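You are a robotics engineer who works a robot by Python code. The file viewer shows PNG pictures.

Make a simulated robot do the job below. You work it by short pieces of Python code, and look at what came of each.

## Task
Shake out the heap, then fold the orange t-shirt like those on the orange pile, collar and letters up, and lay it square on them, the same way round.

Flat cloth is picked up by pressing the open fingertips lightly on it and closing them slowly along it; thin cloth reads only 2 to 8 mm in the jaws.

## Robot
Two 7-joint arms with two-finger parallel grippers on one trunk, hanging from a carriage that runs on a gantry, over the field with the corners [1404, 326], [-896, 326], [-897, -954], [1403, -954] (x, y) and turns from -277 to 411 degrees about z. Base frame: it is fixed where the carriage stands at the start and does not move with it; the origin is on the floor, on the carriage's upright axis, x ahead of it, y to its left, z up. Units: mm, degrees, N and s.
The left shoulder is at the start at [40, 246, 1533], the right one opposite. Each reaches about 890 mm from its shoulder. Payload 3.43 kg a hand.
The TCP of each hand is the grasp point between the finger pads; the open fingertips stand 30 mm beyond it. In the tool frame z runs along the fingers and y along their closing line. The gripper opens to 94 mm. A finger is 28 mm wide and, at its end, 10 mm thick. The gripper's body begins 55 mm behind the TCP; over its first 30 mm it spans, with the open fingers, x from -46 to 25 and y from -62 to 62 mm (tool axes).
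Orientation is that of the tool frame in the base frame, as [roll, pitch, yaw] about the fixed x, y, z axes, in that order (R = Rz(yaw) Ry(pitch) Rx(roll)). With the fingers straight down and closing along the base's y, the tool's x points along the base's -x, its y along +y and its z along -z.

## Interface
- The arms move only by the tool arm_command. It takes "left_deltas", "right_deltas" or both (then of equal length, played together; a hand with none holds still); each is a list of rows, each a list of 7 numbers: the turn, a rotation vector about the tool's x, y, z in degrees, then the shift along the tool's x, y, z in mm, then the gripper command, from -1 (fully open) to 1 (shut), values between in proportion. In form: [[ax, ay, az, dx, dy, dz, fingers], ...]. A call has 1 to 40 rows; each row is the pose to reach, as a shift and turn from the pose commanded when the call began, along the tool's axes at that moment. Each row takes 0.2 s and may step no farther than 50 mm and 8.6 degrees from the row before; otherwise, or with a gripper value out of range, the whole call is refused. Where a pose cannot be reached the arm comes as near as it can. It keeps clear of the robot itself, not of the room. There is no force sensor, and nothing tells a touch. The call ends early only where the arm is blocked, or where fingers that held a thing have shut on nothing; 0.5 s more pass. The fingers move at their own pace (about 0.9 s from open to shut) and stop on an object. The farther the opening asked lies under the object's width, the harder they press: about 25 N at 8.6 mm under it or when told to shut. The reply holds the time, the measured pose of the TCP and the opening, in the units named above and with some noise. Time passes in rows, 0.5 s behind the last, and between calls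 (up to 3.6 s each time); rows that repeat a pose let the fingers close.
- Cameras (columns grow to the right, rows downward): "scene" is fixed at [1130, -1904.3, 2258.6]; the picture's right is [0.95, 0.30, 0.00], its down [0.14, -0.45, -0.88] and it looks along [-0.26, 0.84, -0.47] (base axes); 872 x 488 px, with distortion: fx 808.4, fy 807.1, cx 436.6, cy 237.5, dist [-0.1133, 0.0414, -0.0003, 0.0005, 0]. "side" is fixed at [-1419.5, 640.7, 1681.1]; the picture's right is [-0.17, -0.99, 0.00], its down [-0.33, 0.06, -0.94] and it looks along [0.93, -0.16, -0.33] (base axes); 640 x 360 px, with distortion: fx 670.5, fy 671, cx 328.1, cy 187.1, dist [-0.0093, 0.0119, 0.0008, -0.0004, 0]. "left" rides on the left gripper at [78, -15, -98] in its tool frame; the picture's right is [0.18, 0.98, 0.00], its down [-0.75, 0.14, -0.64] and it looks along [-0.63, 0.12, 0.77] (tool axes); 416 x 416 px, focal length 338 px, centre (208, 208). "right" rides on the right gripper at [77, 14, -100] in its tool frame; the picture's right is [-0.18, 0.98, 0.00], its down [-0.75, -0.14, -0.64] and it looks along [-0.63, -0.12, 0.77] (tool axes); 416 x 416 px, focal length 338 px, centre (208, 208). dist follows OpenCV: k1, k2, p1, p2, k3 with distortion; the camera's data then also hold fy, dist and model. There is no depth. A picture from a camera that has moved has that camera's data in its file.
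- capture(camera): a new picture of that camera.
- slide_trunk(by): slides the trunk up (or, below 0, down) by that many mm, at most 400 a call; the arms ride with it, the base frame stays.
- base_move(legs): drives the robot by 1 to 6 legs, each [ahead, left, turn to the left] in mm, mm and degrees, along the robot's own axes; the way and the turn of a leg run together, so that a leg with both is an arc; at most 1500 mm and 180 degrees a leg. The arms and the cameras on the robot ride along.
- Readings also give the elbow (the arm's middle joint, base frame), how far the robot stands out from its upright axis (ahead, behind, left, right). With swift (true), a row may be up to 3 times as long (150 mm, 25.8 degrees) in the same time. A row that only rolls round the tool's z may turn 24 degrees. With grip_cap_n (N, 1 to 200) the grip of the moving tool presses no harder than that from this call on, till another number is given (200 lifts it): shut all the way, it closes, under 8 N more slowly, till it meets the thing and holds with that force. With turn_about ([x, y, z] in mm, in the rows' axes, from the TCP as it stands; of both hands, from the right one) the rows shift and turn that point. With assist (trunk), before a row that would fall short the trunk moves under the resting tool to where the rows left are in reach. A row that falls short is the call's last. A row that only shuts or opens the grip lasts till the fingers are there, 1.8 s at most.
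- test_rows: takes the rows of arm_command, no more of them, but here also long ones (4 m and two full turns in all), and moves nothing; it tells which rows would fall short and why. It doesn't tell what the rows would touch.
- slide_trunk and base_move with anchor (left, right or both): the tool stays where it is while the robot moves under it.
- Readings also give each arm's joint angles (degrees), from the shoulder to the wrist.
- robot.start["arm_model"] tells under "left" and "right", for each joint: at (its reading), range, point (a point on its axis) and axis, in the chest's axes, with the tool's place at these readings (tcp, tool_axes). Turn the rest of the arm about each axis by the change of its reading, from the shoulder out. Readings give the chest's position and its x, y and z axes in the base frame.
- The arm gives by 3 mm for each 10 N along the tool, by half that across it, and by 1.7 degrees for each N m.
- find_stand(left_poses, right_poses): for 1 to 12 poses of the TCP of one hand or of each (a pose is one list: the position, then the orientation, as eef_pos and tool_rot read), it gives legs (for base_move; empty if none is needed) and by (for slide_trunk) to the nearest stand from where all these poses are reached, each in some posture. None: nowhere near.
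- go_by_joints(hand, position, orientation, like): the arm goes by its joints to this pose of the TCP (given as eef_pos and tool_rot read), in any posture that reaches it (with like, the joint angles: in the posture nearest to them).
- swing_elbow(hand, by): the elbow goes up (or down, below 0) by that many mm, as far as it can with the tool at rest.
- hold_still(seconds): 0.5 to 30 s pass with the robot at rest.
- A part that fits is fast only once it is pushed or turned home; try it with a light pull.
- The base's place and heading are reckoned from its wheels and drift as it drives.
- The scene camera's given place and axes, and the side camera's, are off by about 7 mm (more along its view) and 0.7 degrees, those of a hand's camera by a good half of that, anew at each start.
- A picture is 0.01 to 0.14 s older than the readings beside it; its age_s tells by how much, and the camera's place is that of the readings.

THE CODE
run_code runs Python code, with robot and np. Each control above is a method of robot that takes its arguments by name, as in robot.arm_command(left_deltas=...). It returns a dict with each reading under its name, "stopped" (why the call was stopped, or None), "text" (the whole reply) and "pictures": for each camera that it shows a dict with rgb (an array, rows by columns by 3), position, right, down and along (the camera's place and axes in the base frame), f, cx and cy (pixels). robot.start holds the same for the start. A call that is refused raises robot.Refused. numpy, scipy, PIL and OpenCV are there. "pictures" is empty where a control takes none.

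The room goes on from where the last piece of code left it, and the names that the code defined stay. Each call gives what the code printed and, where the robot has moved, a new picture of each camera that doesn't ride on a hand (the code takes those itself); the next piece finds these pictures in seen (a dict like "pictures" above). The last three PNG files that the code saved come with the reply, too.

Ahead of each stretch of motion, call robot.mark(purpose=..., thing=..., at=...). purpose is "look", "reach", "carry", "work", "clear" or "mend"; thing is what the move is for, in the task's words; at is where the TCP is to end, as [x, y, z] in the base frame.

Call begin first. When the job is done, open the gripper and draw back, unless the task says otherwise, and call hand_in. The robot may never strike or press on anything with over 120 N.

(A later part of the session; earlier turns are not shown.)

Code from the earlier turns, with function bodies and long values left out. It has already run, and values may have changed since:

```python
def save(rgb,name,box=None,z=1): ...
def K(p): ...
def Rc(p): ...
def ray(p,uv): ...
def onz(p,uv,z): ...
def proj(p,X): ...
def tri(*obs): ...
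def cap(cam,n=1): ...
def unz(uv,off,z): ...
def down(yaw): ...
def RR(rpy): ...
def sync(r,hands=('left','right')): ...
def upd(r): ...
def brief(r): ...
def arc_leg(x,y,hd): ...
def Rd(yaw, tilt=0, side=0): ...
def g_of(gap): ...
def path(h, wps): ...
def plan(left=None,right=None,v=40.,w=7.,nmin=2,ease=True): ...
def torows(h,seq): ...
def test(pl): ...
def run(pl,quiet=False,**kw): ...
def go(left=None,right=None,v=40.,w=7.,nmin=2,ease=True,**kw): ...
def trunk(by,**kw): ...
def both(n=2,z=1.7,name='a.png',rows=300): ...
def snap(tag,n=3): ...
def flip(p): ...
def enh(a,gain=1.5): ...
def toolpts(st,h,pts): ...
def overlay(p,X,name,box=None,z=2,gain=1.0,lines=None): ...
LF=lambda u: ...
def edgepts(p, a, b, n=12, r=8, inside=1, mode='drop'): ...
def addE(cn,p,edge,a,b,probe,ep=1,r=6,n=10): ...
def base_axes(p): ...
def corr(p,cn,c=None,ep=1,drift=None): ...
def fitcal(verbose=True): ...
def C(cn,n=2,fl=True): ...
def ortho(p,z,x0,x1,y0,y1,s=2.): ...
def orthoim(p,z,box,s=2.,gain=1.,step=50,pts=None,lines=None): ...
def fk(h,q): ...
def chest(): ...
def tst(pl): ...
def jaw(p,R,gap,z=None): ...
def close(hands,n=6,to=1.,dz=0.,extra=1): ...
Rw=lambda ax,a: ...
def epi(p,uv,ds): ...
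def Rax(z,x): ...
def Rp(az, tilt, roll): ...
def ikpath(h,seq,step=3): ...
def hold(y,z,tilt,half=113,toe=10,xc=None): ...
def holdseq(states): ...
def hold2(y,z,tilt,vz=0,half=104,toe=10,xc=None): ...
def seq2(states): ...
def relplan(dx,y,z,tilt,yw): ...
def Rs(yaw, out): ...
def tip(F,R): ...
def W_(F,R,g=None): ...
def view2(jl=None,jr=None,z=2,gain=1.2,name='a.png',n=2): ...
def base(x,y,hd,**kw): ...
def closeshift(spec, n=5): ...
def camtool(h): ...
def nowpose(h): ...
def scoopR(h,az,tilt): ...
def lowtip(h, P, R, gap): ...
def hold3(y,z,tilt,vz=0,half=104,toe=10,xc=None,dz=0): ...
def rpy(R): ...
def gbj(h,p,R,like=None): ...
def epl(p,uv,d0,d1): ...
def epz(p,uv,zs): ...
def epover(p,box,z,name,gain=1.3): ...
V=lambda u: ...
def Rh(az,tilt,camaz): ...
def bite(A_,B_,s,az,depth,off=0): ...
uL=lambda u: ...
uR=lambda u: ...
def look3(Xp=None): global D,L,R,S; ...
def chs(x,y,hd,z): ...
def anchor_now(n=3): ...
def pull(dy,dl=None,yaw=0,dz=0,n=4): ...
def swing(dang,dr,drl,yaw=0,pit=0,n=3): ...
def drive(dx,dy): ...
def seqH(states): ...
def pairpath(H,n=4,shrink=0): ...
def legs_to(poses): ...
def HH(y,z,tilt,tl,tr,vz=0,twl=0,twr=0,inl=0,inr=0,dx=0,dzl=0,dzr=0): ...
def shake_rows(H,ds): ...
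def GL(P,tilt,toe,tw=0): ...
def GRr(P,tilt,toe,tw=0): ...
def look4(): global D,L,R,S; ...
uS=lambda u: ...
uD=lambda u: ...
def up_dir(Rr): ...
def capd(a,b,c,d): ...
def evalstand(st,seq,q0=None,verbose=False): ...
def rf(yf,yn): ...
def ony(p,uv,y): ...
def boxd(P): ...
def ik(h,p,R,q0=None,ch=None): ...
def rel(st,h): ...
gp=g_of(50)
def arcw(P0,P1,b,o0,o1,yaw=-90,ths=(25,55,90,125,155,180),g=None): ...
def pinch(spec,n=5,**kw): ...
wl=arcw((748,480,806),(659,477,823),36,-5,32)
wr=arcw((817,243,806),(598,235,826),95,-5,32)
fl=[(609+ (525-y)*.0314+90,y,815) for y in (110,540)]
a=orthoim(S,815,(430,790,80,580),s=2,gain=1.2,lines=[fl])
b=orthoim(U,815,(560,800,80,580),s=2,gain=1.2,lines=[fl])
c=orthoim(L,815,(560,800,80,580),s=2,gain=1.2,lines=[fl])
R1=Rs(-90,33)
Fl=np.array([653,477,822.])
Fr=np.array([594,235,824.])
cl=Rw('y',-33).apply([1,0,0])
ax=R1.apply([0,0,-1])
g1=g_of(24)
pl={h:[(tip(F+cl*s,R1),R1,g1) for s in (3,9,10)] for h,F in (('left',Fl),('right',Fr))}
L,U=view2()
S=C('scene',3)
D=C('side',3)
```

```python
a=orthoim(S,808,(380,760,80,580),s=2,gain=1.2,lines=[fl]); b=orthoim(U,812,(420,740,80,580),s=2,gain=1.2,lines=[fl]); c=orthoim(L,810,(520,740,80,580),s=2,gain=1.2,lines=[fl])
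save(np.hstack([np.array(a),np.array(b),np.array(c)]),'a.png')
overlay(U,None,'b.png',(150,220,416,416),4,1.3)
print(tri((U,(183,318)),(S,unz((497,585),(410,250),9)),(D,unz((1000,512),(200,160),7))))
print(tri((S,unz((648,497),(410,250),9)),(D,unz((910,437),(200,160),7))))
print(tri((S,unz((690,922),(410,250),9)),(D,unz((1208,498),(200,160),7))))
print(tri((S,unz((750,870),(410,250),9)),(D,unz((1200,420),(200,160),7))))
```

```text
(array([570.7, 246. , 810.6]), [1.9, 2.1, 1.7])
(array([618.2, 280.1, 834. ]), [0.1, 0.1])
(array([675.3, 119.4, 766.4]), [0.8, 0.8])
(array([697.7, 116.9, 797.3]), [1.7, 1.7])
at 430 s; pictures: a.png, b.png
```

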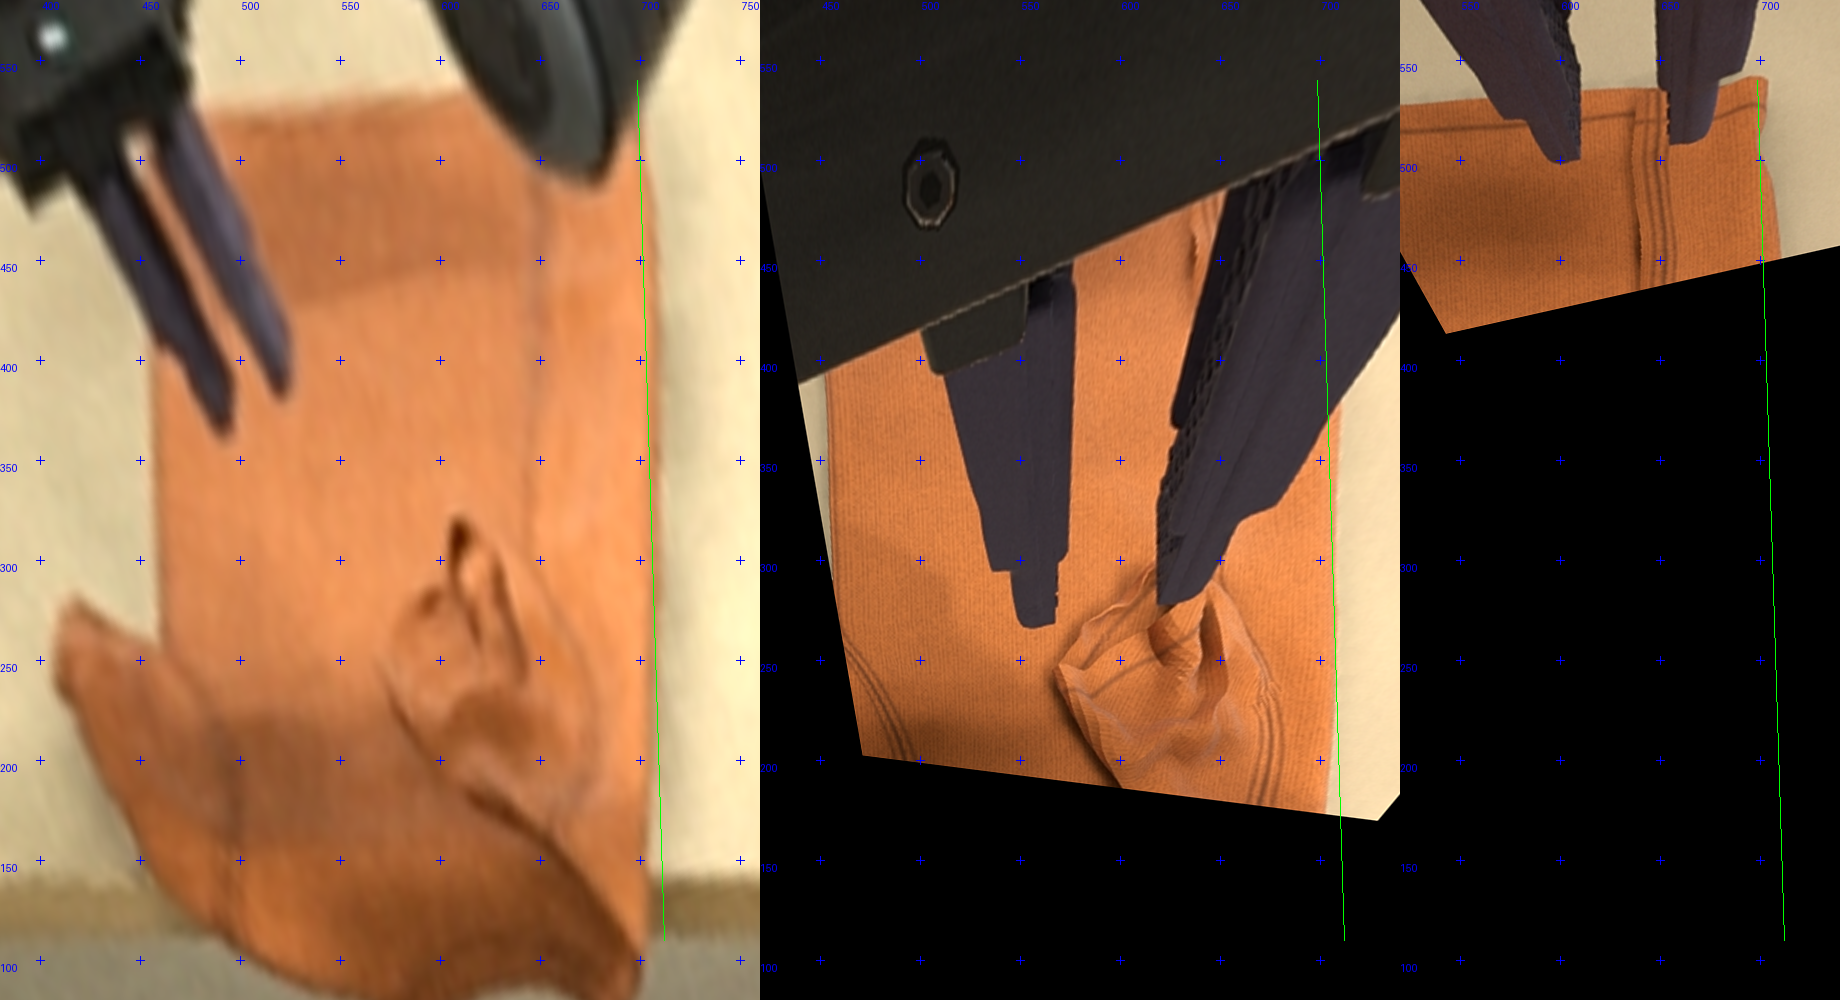

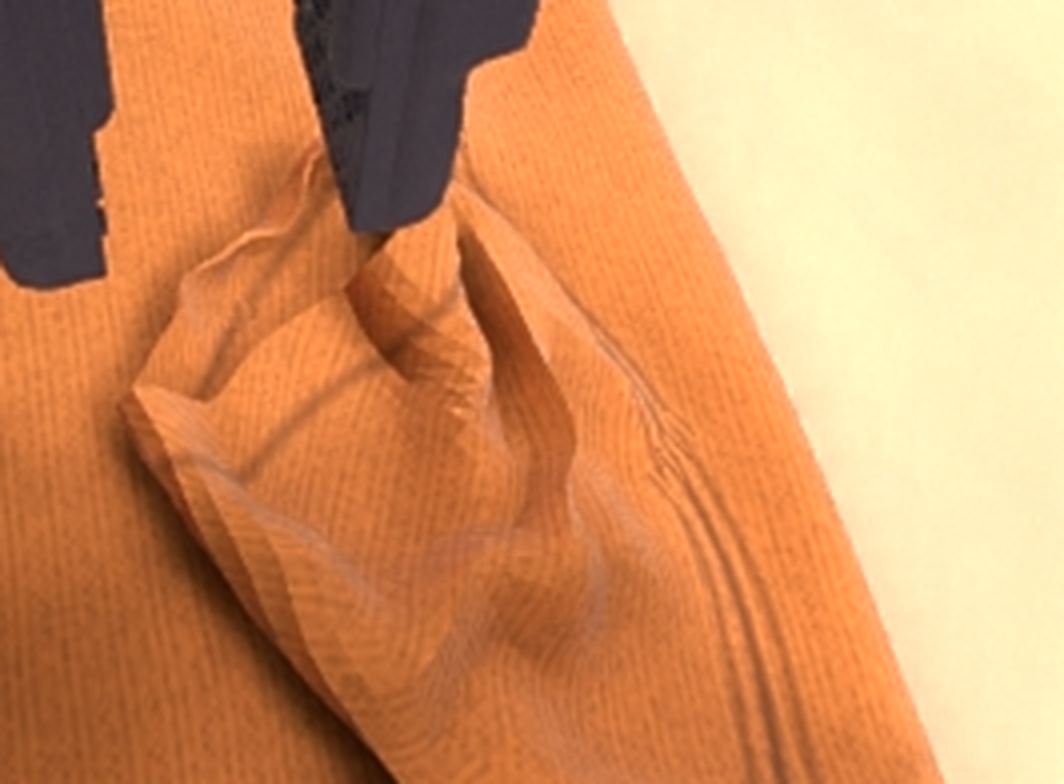

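```python
far=[((481,480,805),Rs(-90,5)),((525,481,850),Rs(-90,-10)),((567,483,823),Rs(-90,-33))]
near=[((425,235,808),Rs(-90,5)),((530,238,905),Rs(-90,-10)),((640,242,835),Rs(-90,-33))]
print(evalstand((722,135,133,1489),{'right':far,'left':near},q0={'right':[11.5,-9.3,-29.7,63.9,29.3,-82.4,45.0],'left':[-14.0,1.4,-3.9,95.0,-38.1,-82.4,-1.0]},verbose=True))
for h in ('left','right'): print(rel((722,135,133,1489),h))
print(arc_leg(722,135,133))
```

```text
right [481 480 805] [ 20.   1. -36.  55. -37. -72. 111.] 0.1 [ 772.  424. 1178.]
right [525 481 850] [  5.  15. -31.  85. -45. -64. 119.] 0.0 [ 889.  421. 1161.]
right [567 483 823] [-10.  25. -29.  89. -24. -30. 101.] 0.0 [ 991.  401. 1177.]
left [425 235 808] [-10.  14. -20.  89. -45. -70.  22.] 0.0 [ 484.  -74. 1157.]
left [530 238 905] [ -5.  23. -55. 111. -37. -92.  51.] 0.0 [ 443.  -86. 1167.]
left [640 242 835] [  15.    2. -105.   78.  -11. -101.   70.] 0.1 [ 474.   70. 1159.]
{'err': 0, 'marg': 14, 'sing': 2, 'ey': 424, 'tr': 81, 'arm': 225}
(array([388., 252., 925.]), array([-160.,   -0.,   -4.]))
(array([625., 175., 932.]), array([-160.,   -0.,   -4.]))
[-0.9759691145834298, -235.8779583812095, 85.9]
at 430 s; pictures: none, as the robot has not moved
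```

```python
robot.mark(purpose='reach',thing='orange t-shirt: left side edge and left sleeve',at=[408,235,838])
base(722,135,133)
R0=Rs(-90,5)
wr=[W_((458,480,850),R0,gp)]; wl=[W_((408,232,868),R0,gp)]
pl=plan(left=wl,right=wr,v=45,w=8.3); print(len(pl['left']),tst(pl))
wr2=wr+[W_((481,480,806),R0)]+arcw((481,480,806),(570,483,823),36,5,-33); wl2=wl+[W_((425,235,808),R0)]+arcw((425,235,808),(640,242,835),95,5,-33)
print(tst(plan(left=wl2,right=wr2,v=45,w=8.3)))
```

```text
t 433.6 stopped None
  left [383.2, 247.3, 925.3] [-159.9, 0.0, -3.0] gap 23.6 q [-25.2, -8.1, 7.6, 109.4, -37.0, -68.3, 68.3] el [626.0, -57.0, 1171.0]
  right [621.7, 174.9, 931.1] [-159.8, -0.1, -3.2] gap 23.6 q [11.2, 8.1, -97.8, 97.5, -7.0, -104.5, 60.8] el [838.0, 394.0, 1155.0]
  base [721.7, 131.7, 133.9] chest [719.3, 137.2, 1488.7]
12 every row is in reach
every row is in reach
at 434 s; pictures: scene, side
```

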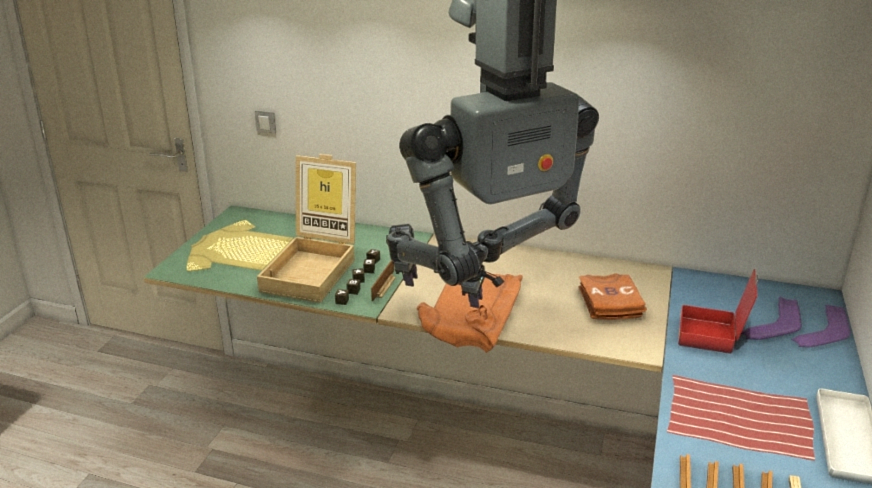

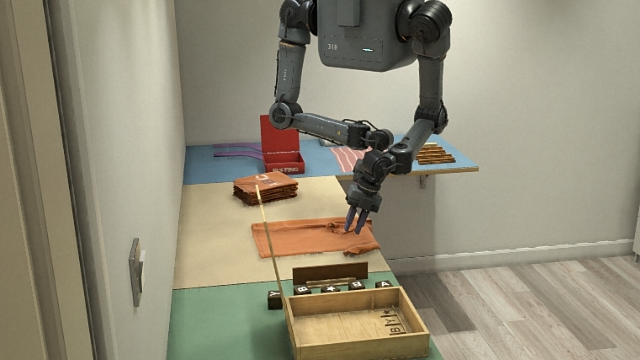

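```python
L0,U0=C('left',2),C('right',2)
run(pl)
L=C('left',2);U=C('right',2);D=C('side',4);S=C('scene',3)
save(np.hstack([np.array(overlay(p,None,'a.png',(0,116,416,416),2,1.2)) for p in (L0,U0)]),'c.png')
jr=jaw(tip((458,480,804),R0),R0,50); jl=jaw(tip((408,232,804),R0),R0,50)
a=overlay(L,None,'a.png',(0,116,416,416),2,1.2,lines=[jl]);b=overlay(U,None,'a.png',(0,116,416,416),2,1.2,lines=[jr]);save(np.hstack([np.array(a),np.array(b)]),'a.png')
a=orthoim(L,812,(360,500,170,310),s=5,gain=1.2,step=20,lines=[jl]); b=orthoim(U,807,(400,540,430,570),s=5,gain=1.2,step=20,lines=[jr]); save(np.hstack([np.array(a),np.array(b)]),'b.png')
```

```text
left err [-0.2  0.4  0.1] 0.2
right err [0.1 0.5 0.2] 0.4
t 436.5 stopped None
  left [405.2, 232.4, 898.0] [-175.2, 0.1, -90.0] gap 48.7 q [-12.1, 3.9, -4.1, 97.0, -70.2, -82.9, 30.5] el [528.0, -49.0, 1151.0]
  right [455.5, 480.5, 880.1] [-175.3, 0.0, -90.2] gap 48.7 q [10.9, -6.1, -29.0, 67.2, 12.9, -84.1, 61.1] el [769.0, 366.0, 1164.0]
  base [721.6, 131.6, 133.9] chest [719.3, 137.1, 1488.5]
at 437 s; pictures: scene, side, c.png, a.png, b.png
```

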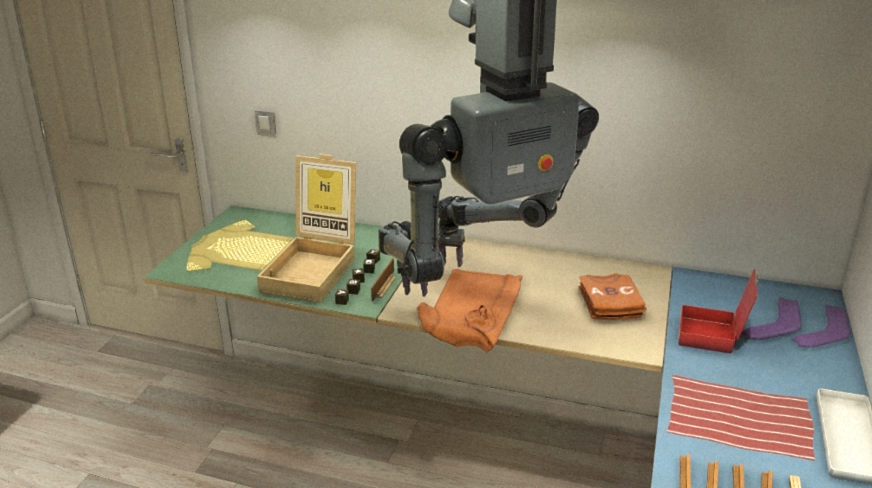

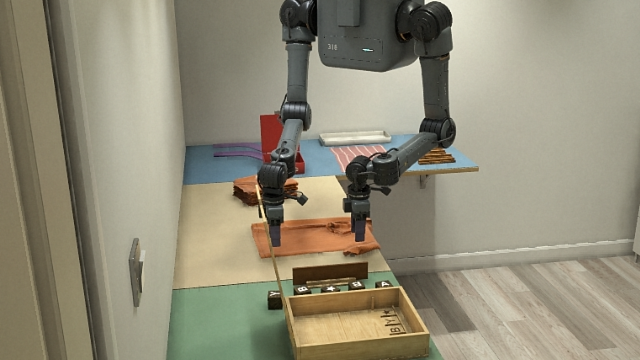

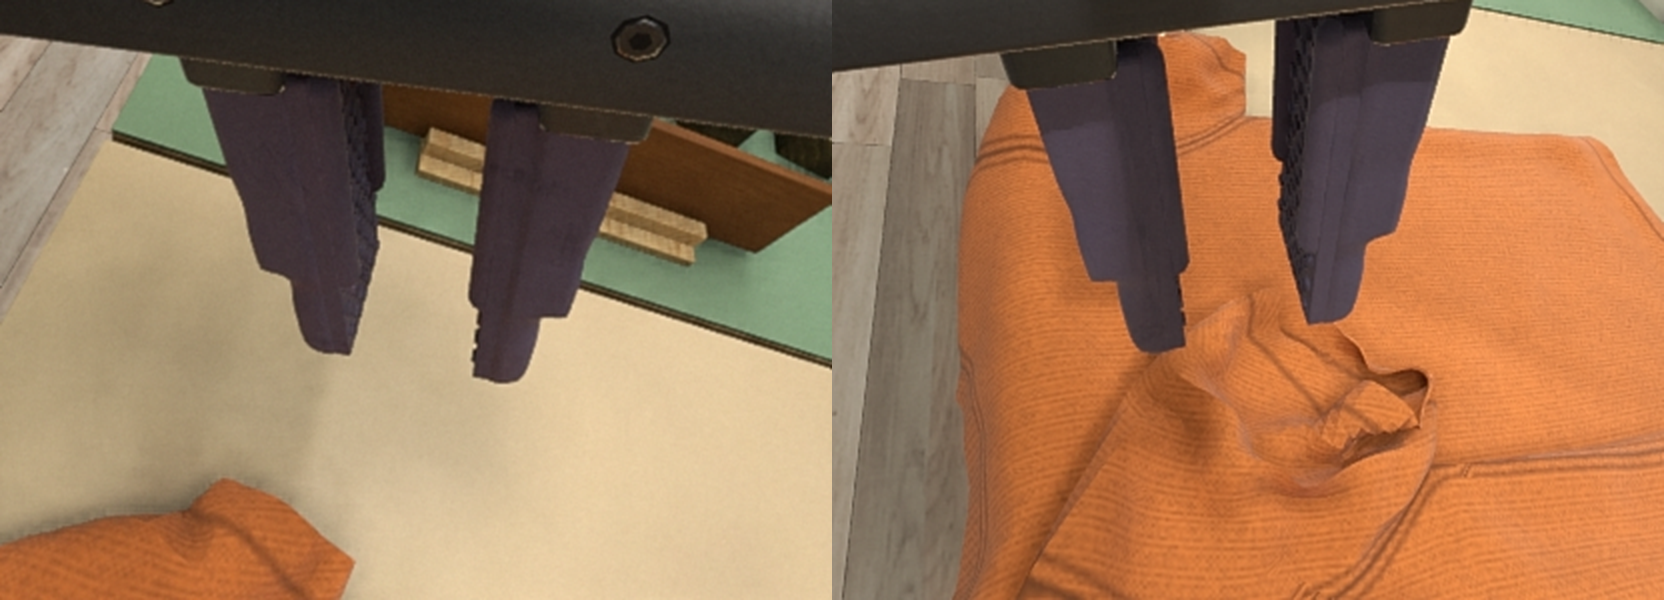

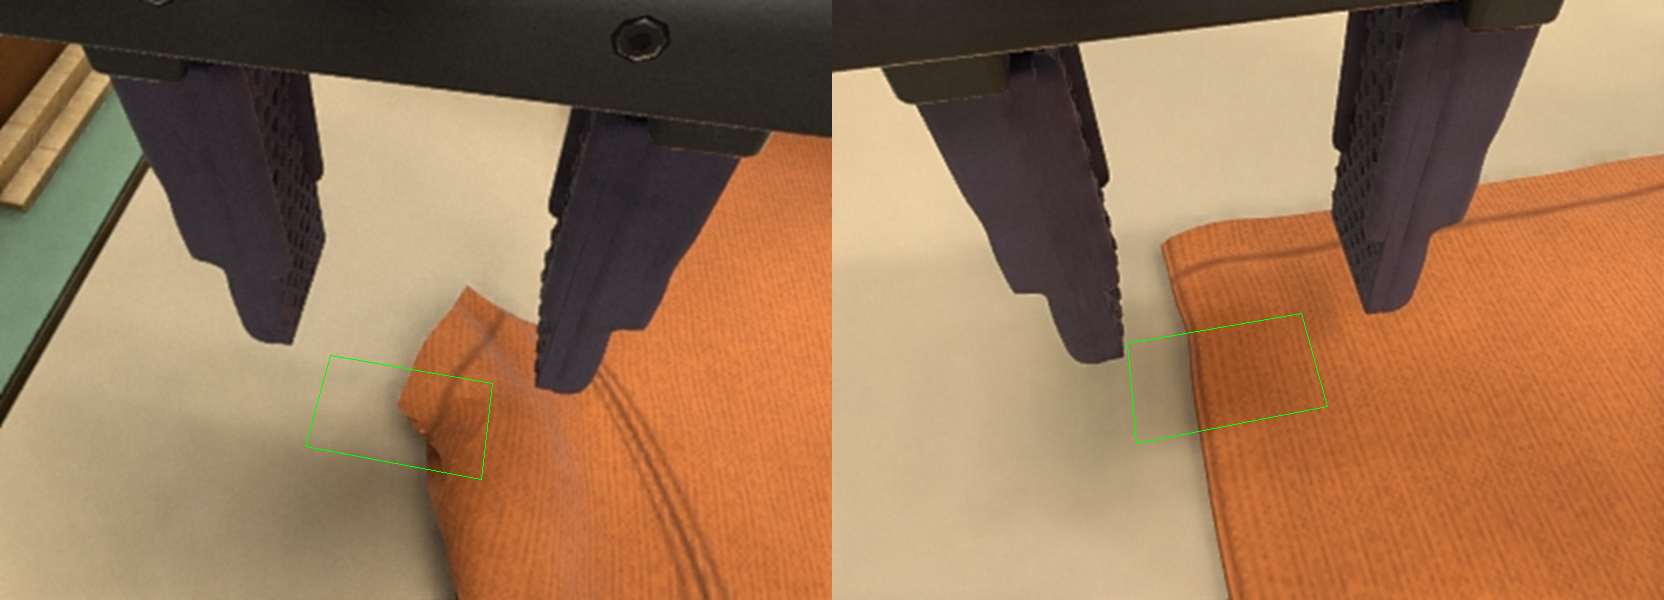

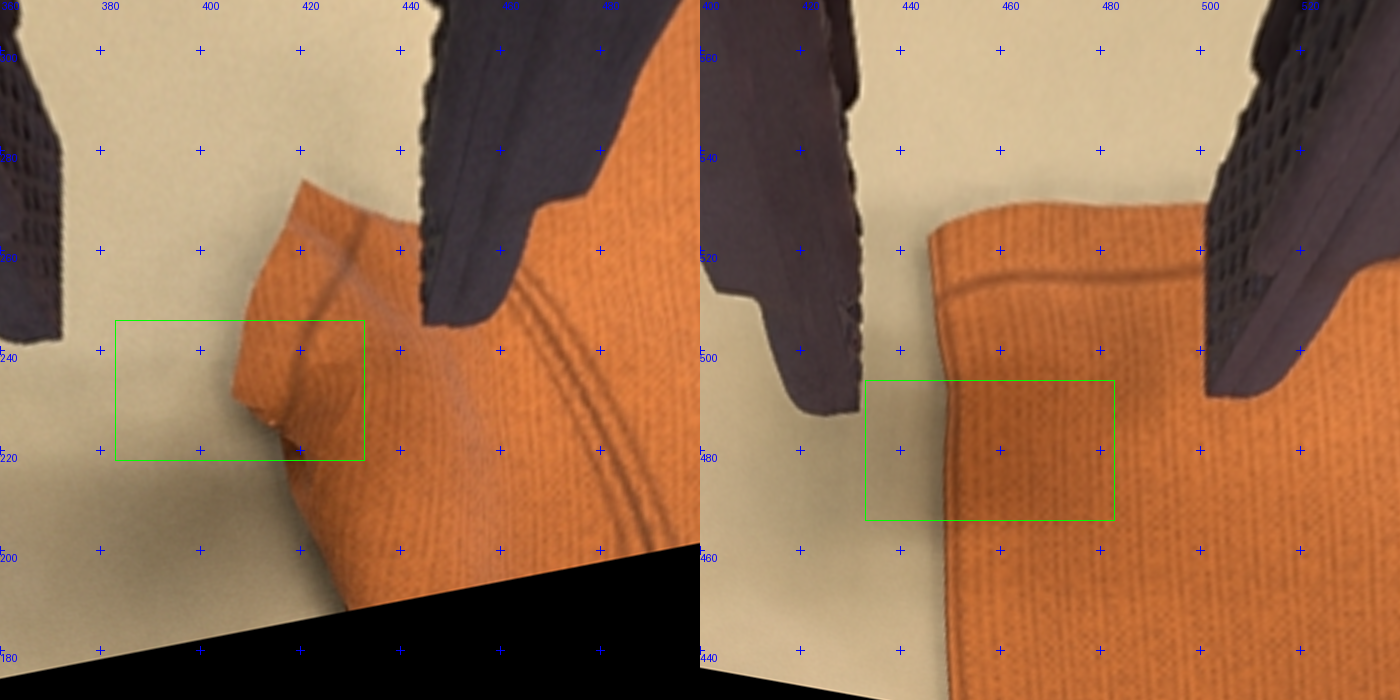

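```python
overlay(U0,None,'a.png',(140,240,330,416),6,1.25)
overlay(D,None,'b.png',(315,205,390,265),16,1.3)
overlay(L,None,'c.png',(170,240,320,416),6,1.4)
```

```text
at 437 s; pictures: a.png, b.png, c.png
```

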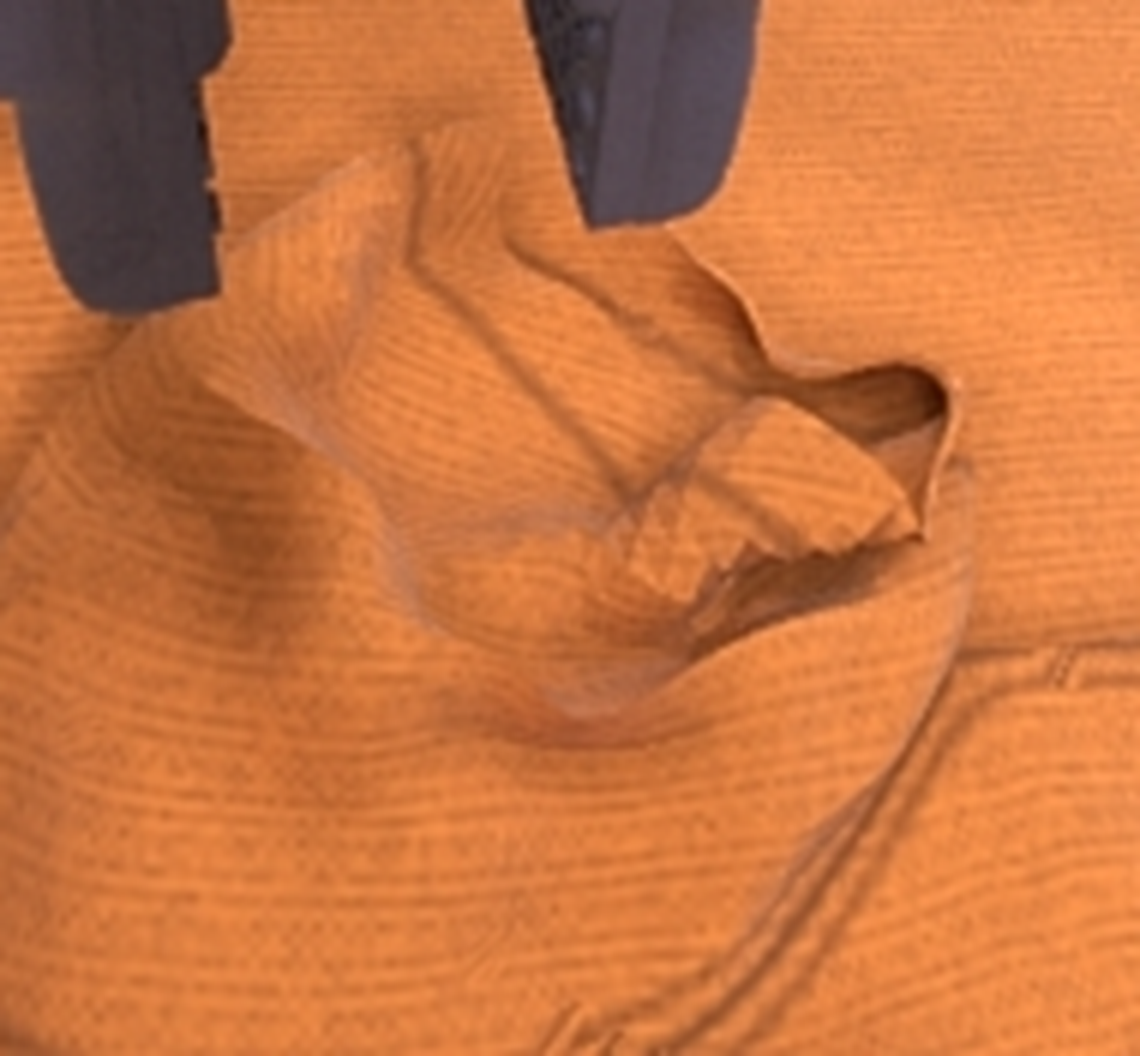

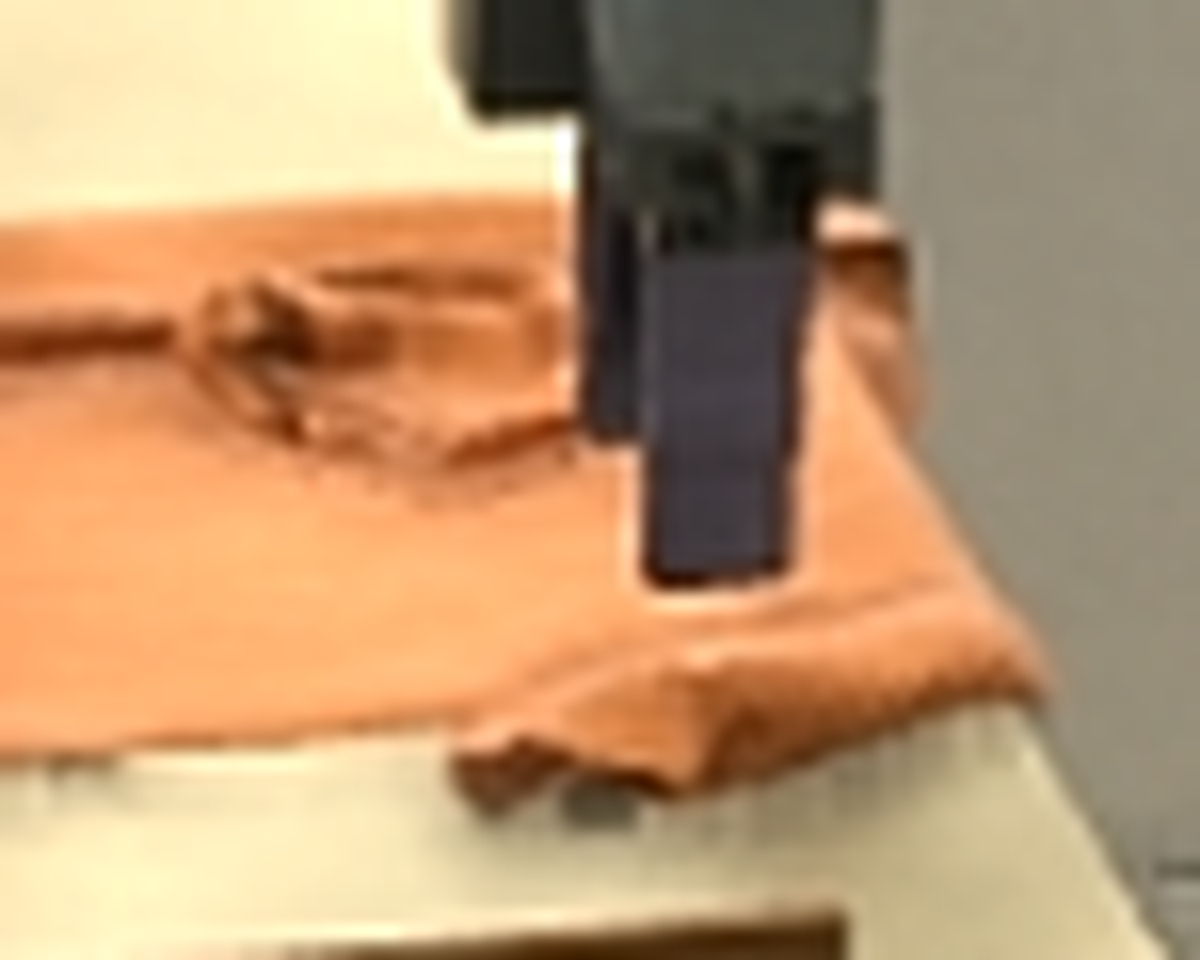

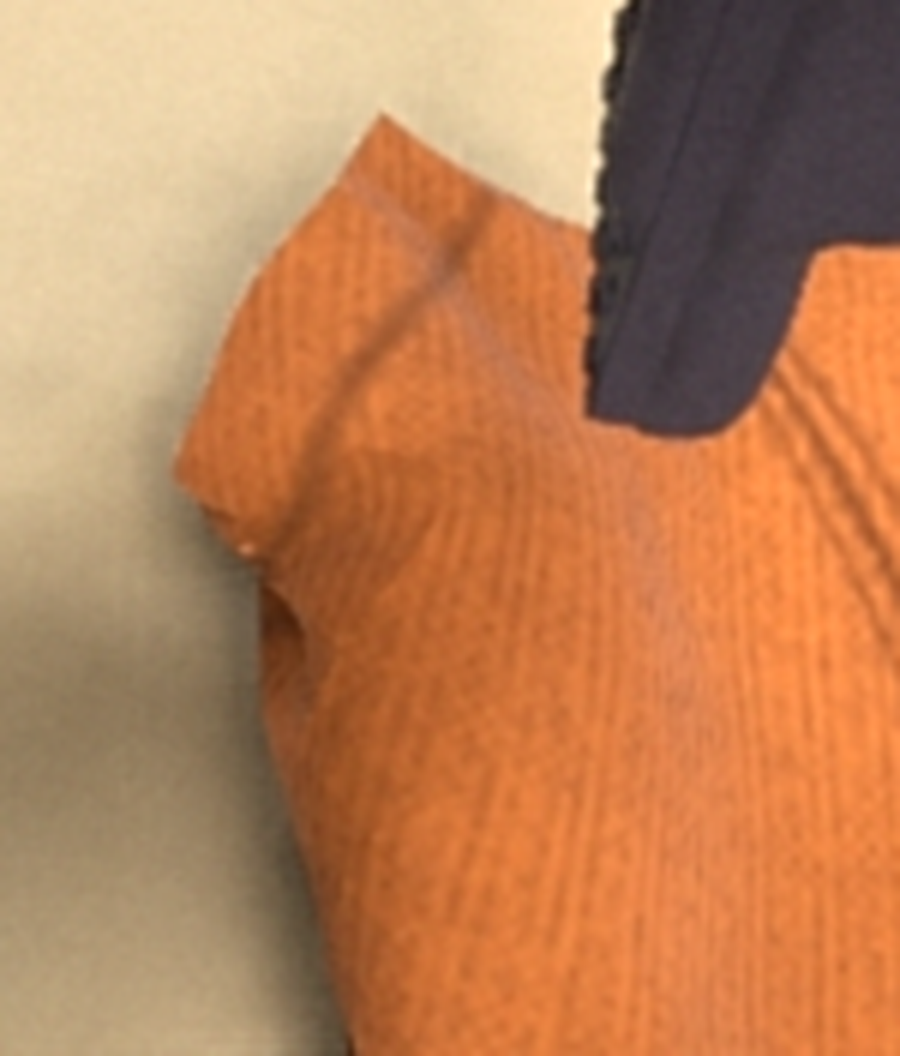

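```python
R0=Rs(-90,5);R0l=Rs(-90,9)
go(left=[W_((416,223,824),R0l),W_((416,223,807.3),R0l)],right=[W_((459,480,815),R0),W_((459,480,804),R0)],v=[25,10])
pinch({'left':(13,0,2.5),'right':(17,0,1.8)},grip_cap_n=15)
L,U=view2(); D=C('side',3); overlay(D,None,'b.png',(230,195,400,270),8,1.3)
```

```text
left err [-0.2  0.2  0.4] 0.1
right err [-0.5  0.   0.5] 0.3
t 438.0 stopped None
  left [411.1, 223.2, 837.3] [-171.0, 0.1, -90.0] gap 48.7 q [-9.2, 12.2, -14.1, 85.8, -56.6, -69.0, 25.8] el [485.0, -67.0, 1155.0]
  right [455.9, 480.0, 834.4] [-175.3, 0.0, -90.1] gap 48.7 q [13.2, -8.5, -26.7, 55.4, 11.6, -75.2, 61.1] el [750.0, 367.0, 1171.0]
  base [721.6, 131.6, 133.9] chest [719.2, 137.0, 1488.5]
left err [-0.2  0.2  0.2] 0.2
right err [-0.1 -0.2  0.8] 0.1
t 440.4 stopped None
  left [424.1, 223.2, 839.6] [-170.9, 0.2, -90.1] gap 4.0 q [-10.4, 12.0, -15.2, 87.4, -55.8, -69.5, 26.3] el [491.0, -71.0, 1155.0]
  right [473.3, 479.8, 836.5] [-175.0, 0.1, -90.1] gap 2.5 q [10.3, -6.5, -27.1, 60.4, 12.0, -77.0, 60.4] el [770.0, 363.0, 1164.0]
  base [721.6, 131.6, 133.9] chest [719.2, 137.1, 1488.5]
at 441 s; pictures: scene, side, a.png, b.png
```

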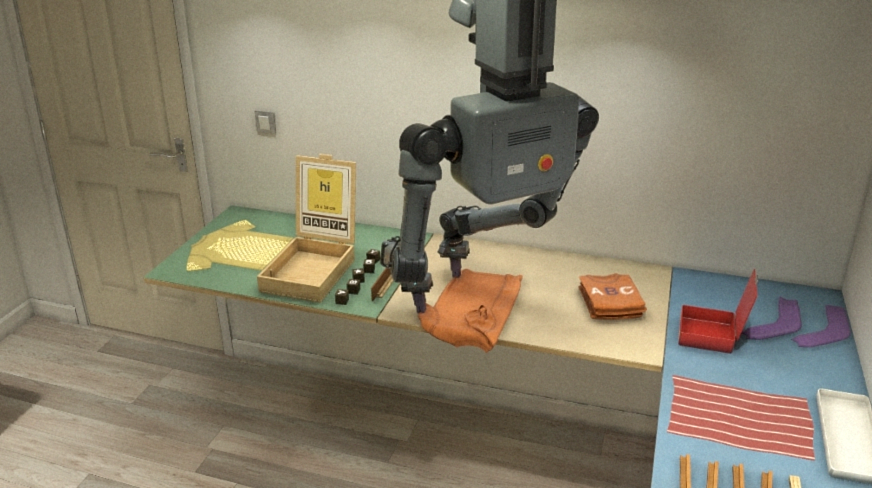

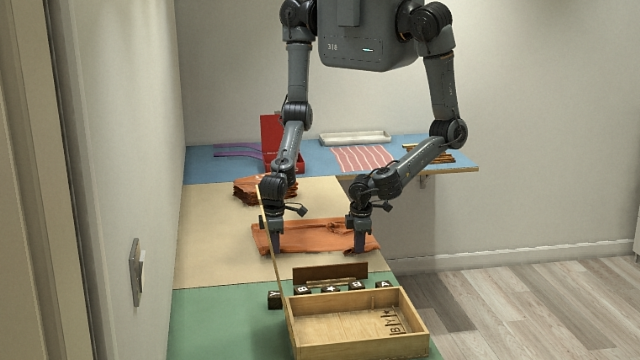

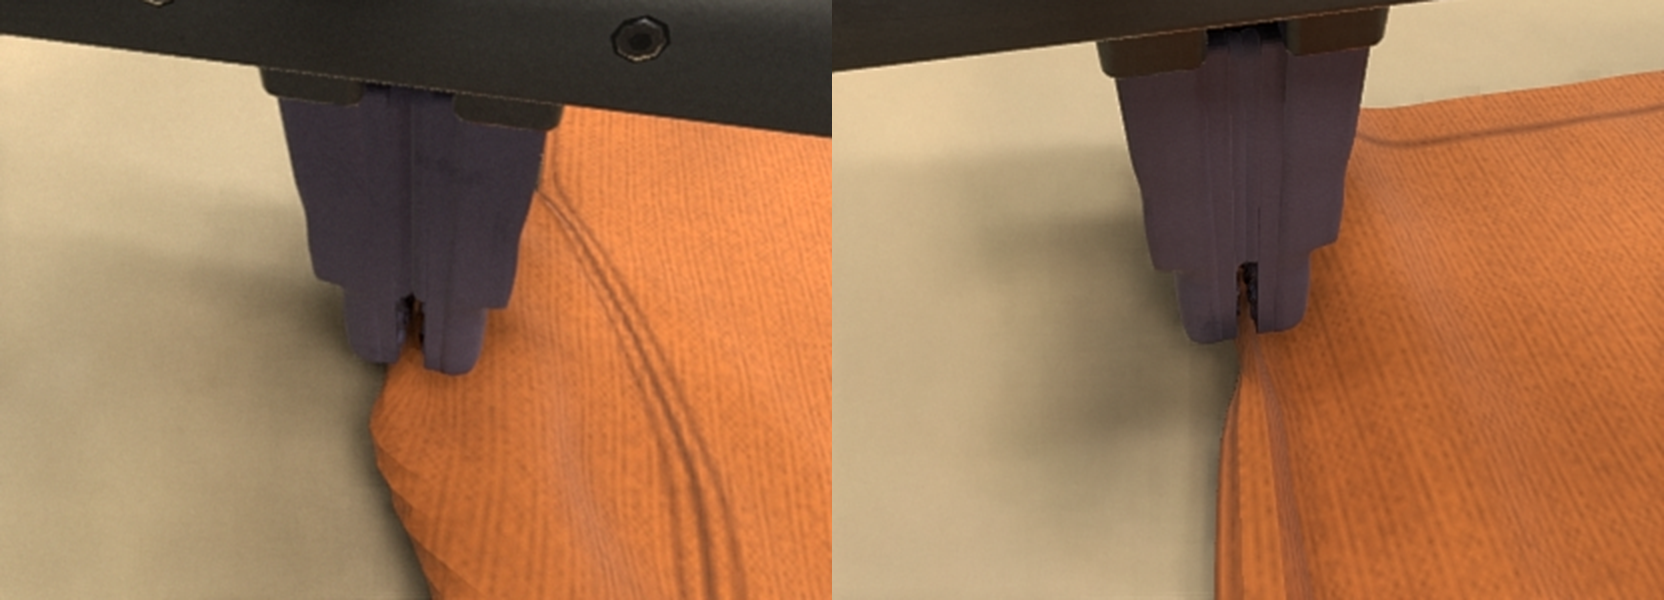

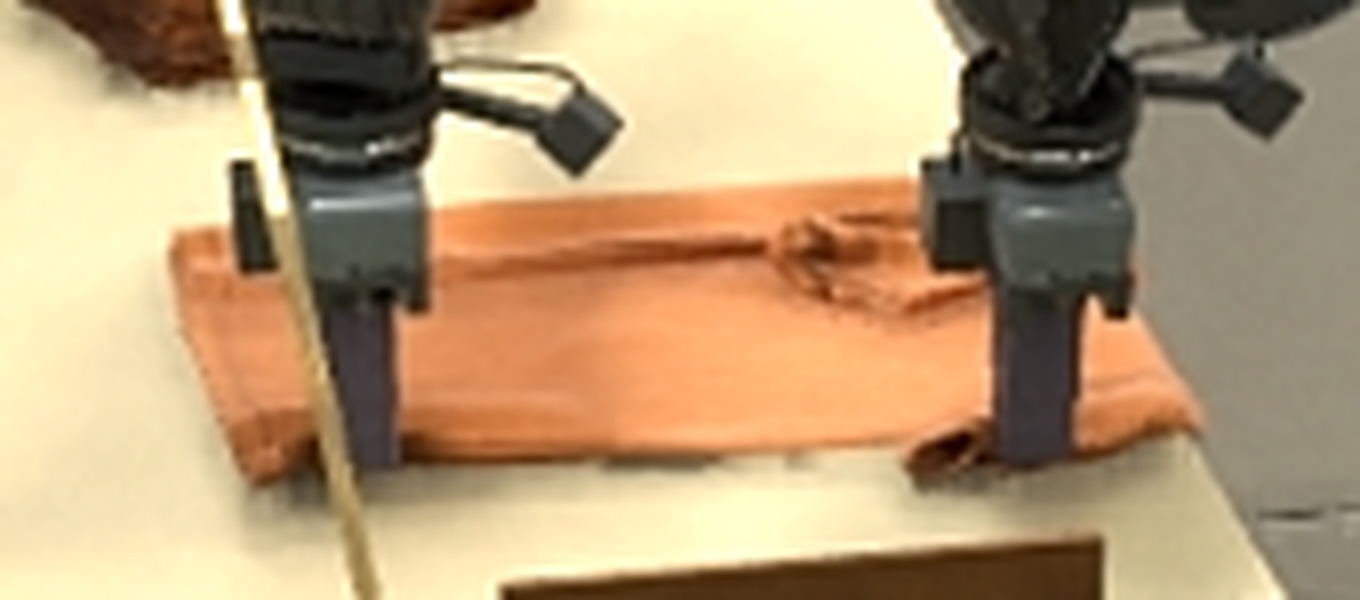

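```python
robot.mark(purpose='work',thing='orange t-shirt: fold left side and sleeve onto the back',at=[648,229,867])
wl=arcw((429,223,810),(632,229,842),80,9,-33); wr=arcw((476,480,806),(588,483,823),44,5,-33)
pl=plan(left=wl[:-1],right=wr[:-1],v=30,w=6); print(len(pl['left']),tst(pl)); run(pl)
L,U=view2(); S=C('scene',3);D=C('side',3)
fl2=[(609+ (525-y)*.0314-85,y,815) for y in (110,540)]
a=orthoim(S,812,(430,790,80,580),s=2,gain=1.2,lines=[fl,fl2]); b=orthoim(L,815,(480,720,80,580),s=2,gain=1.2,lines=[fl2]); c=orthoim(U,815,(480,720,80,580),s=2,gain=1.2,lines=[fl2])
save(np.hstack([np.array(a),np.array(b),np.array(c)]),'c.png')
overlay(D,None,'b.png',(230,185,400,270),8,1.3)
```

```text
10 every row is in reach
left err [-0.3 -0.2  0.2] 0.3
right err [-1.1  0.9  0.3] 0.3
t 444.1 stopped None
  left [635.9, 228.5, 898.3] [153.0, 0.2, -90.1] gap 3.7 q [12.0, 10.1, -94.0, 92.4, -29.6, -103.5, 77.9] el [446.0, 24.0, 1156.0]
  right [595.6, 483.8, 866.1] [152.4, 0.2, -89.9] gap 2.5 q [-21.5, -3.7, 5.0, 95.3, -32.6, -51.0, 67.3] el [921.0, 255.0, 1162.0]
  base [721.6, 131.6, 133.9] chest [719.2, 137.1, 1488.5]
at 444 s; pictures: scene, side, a.png, c.png, b.png
```

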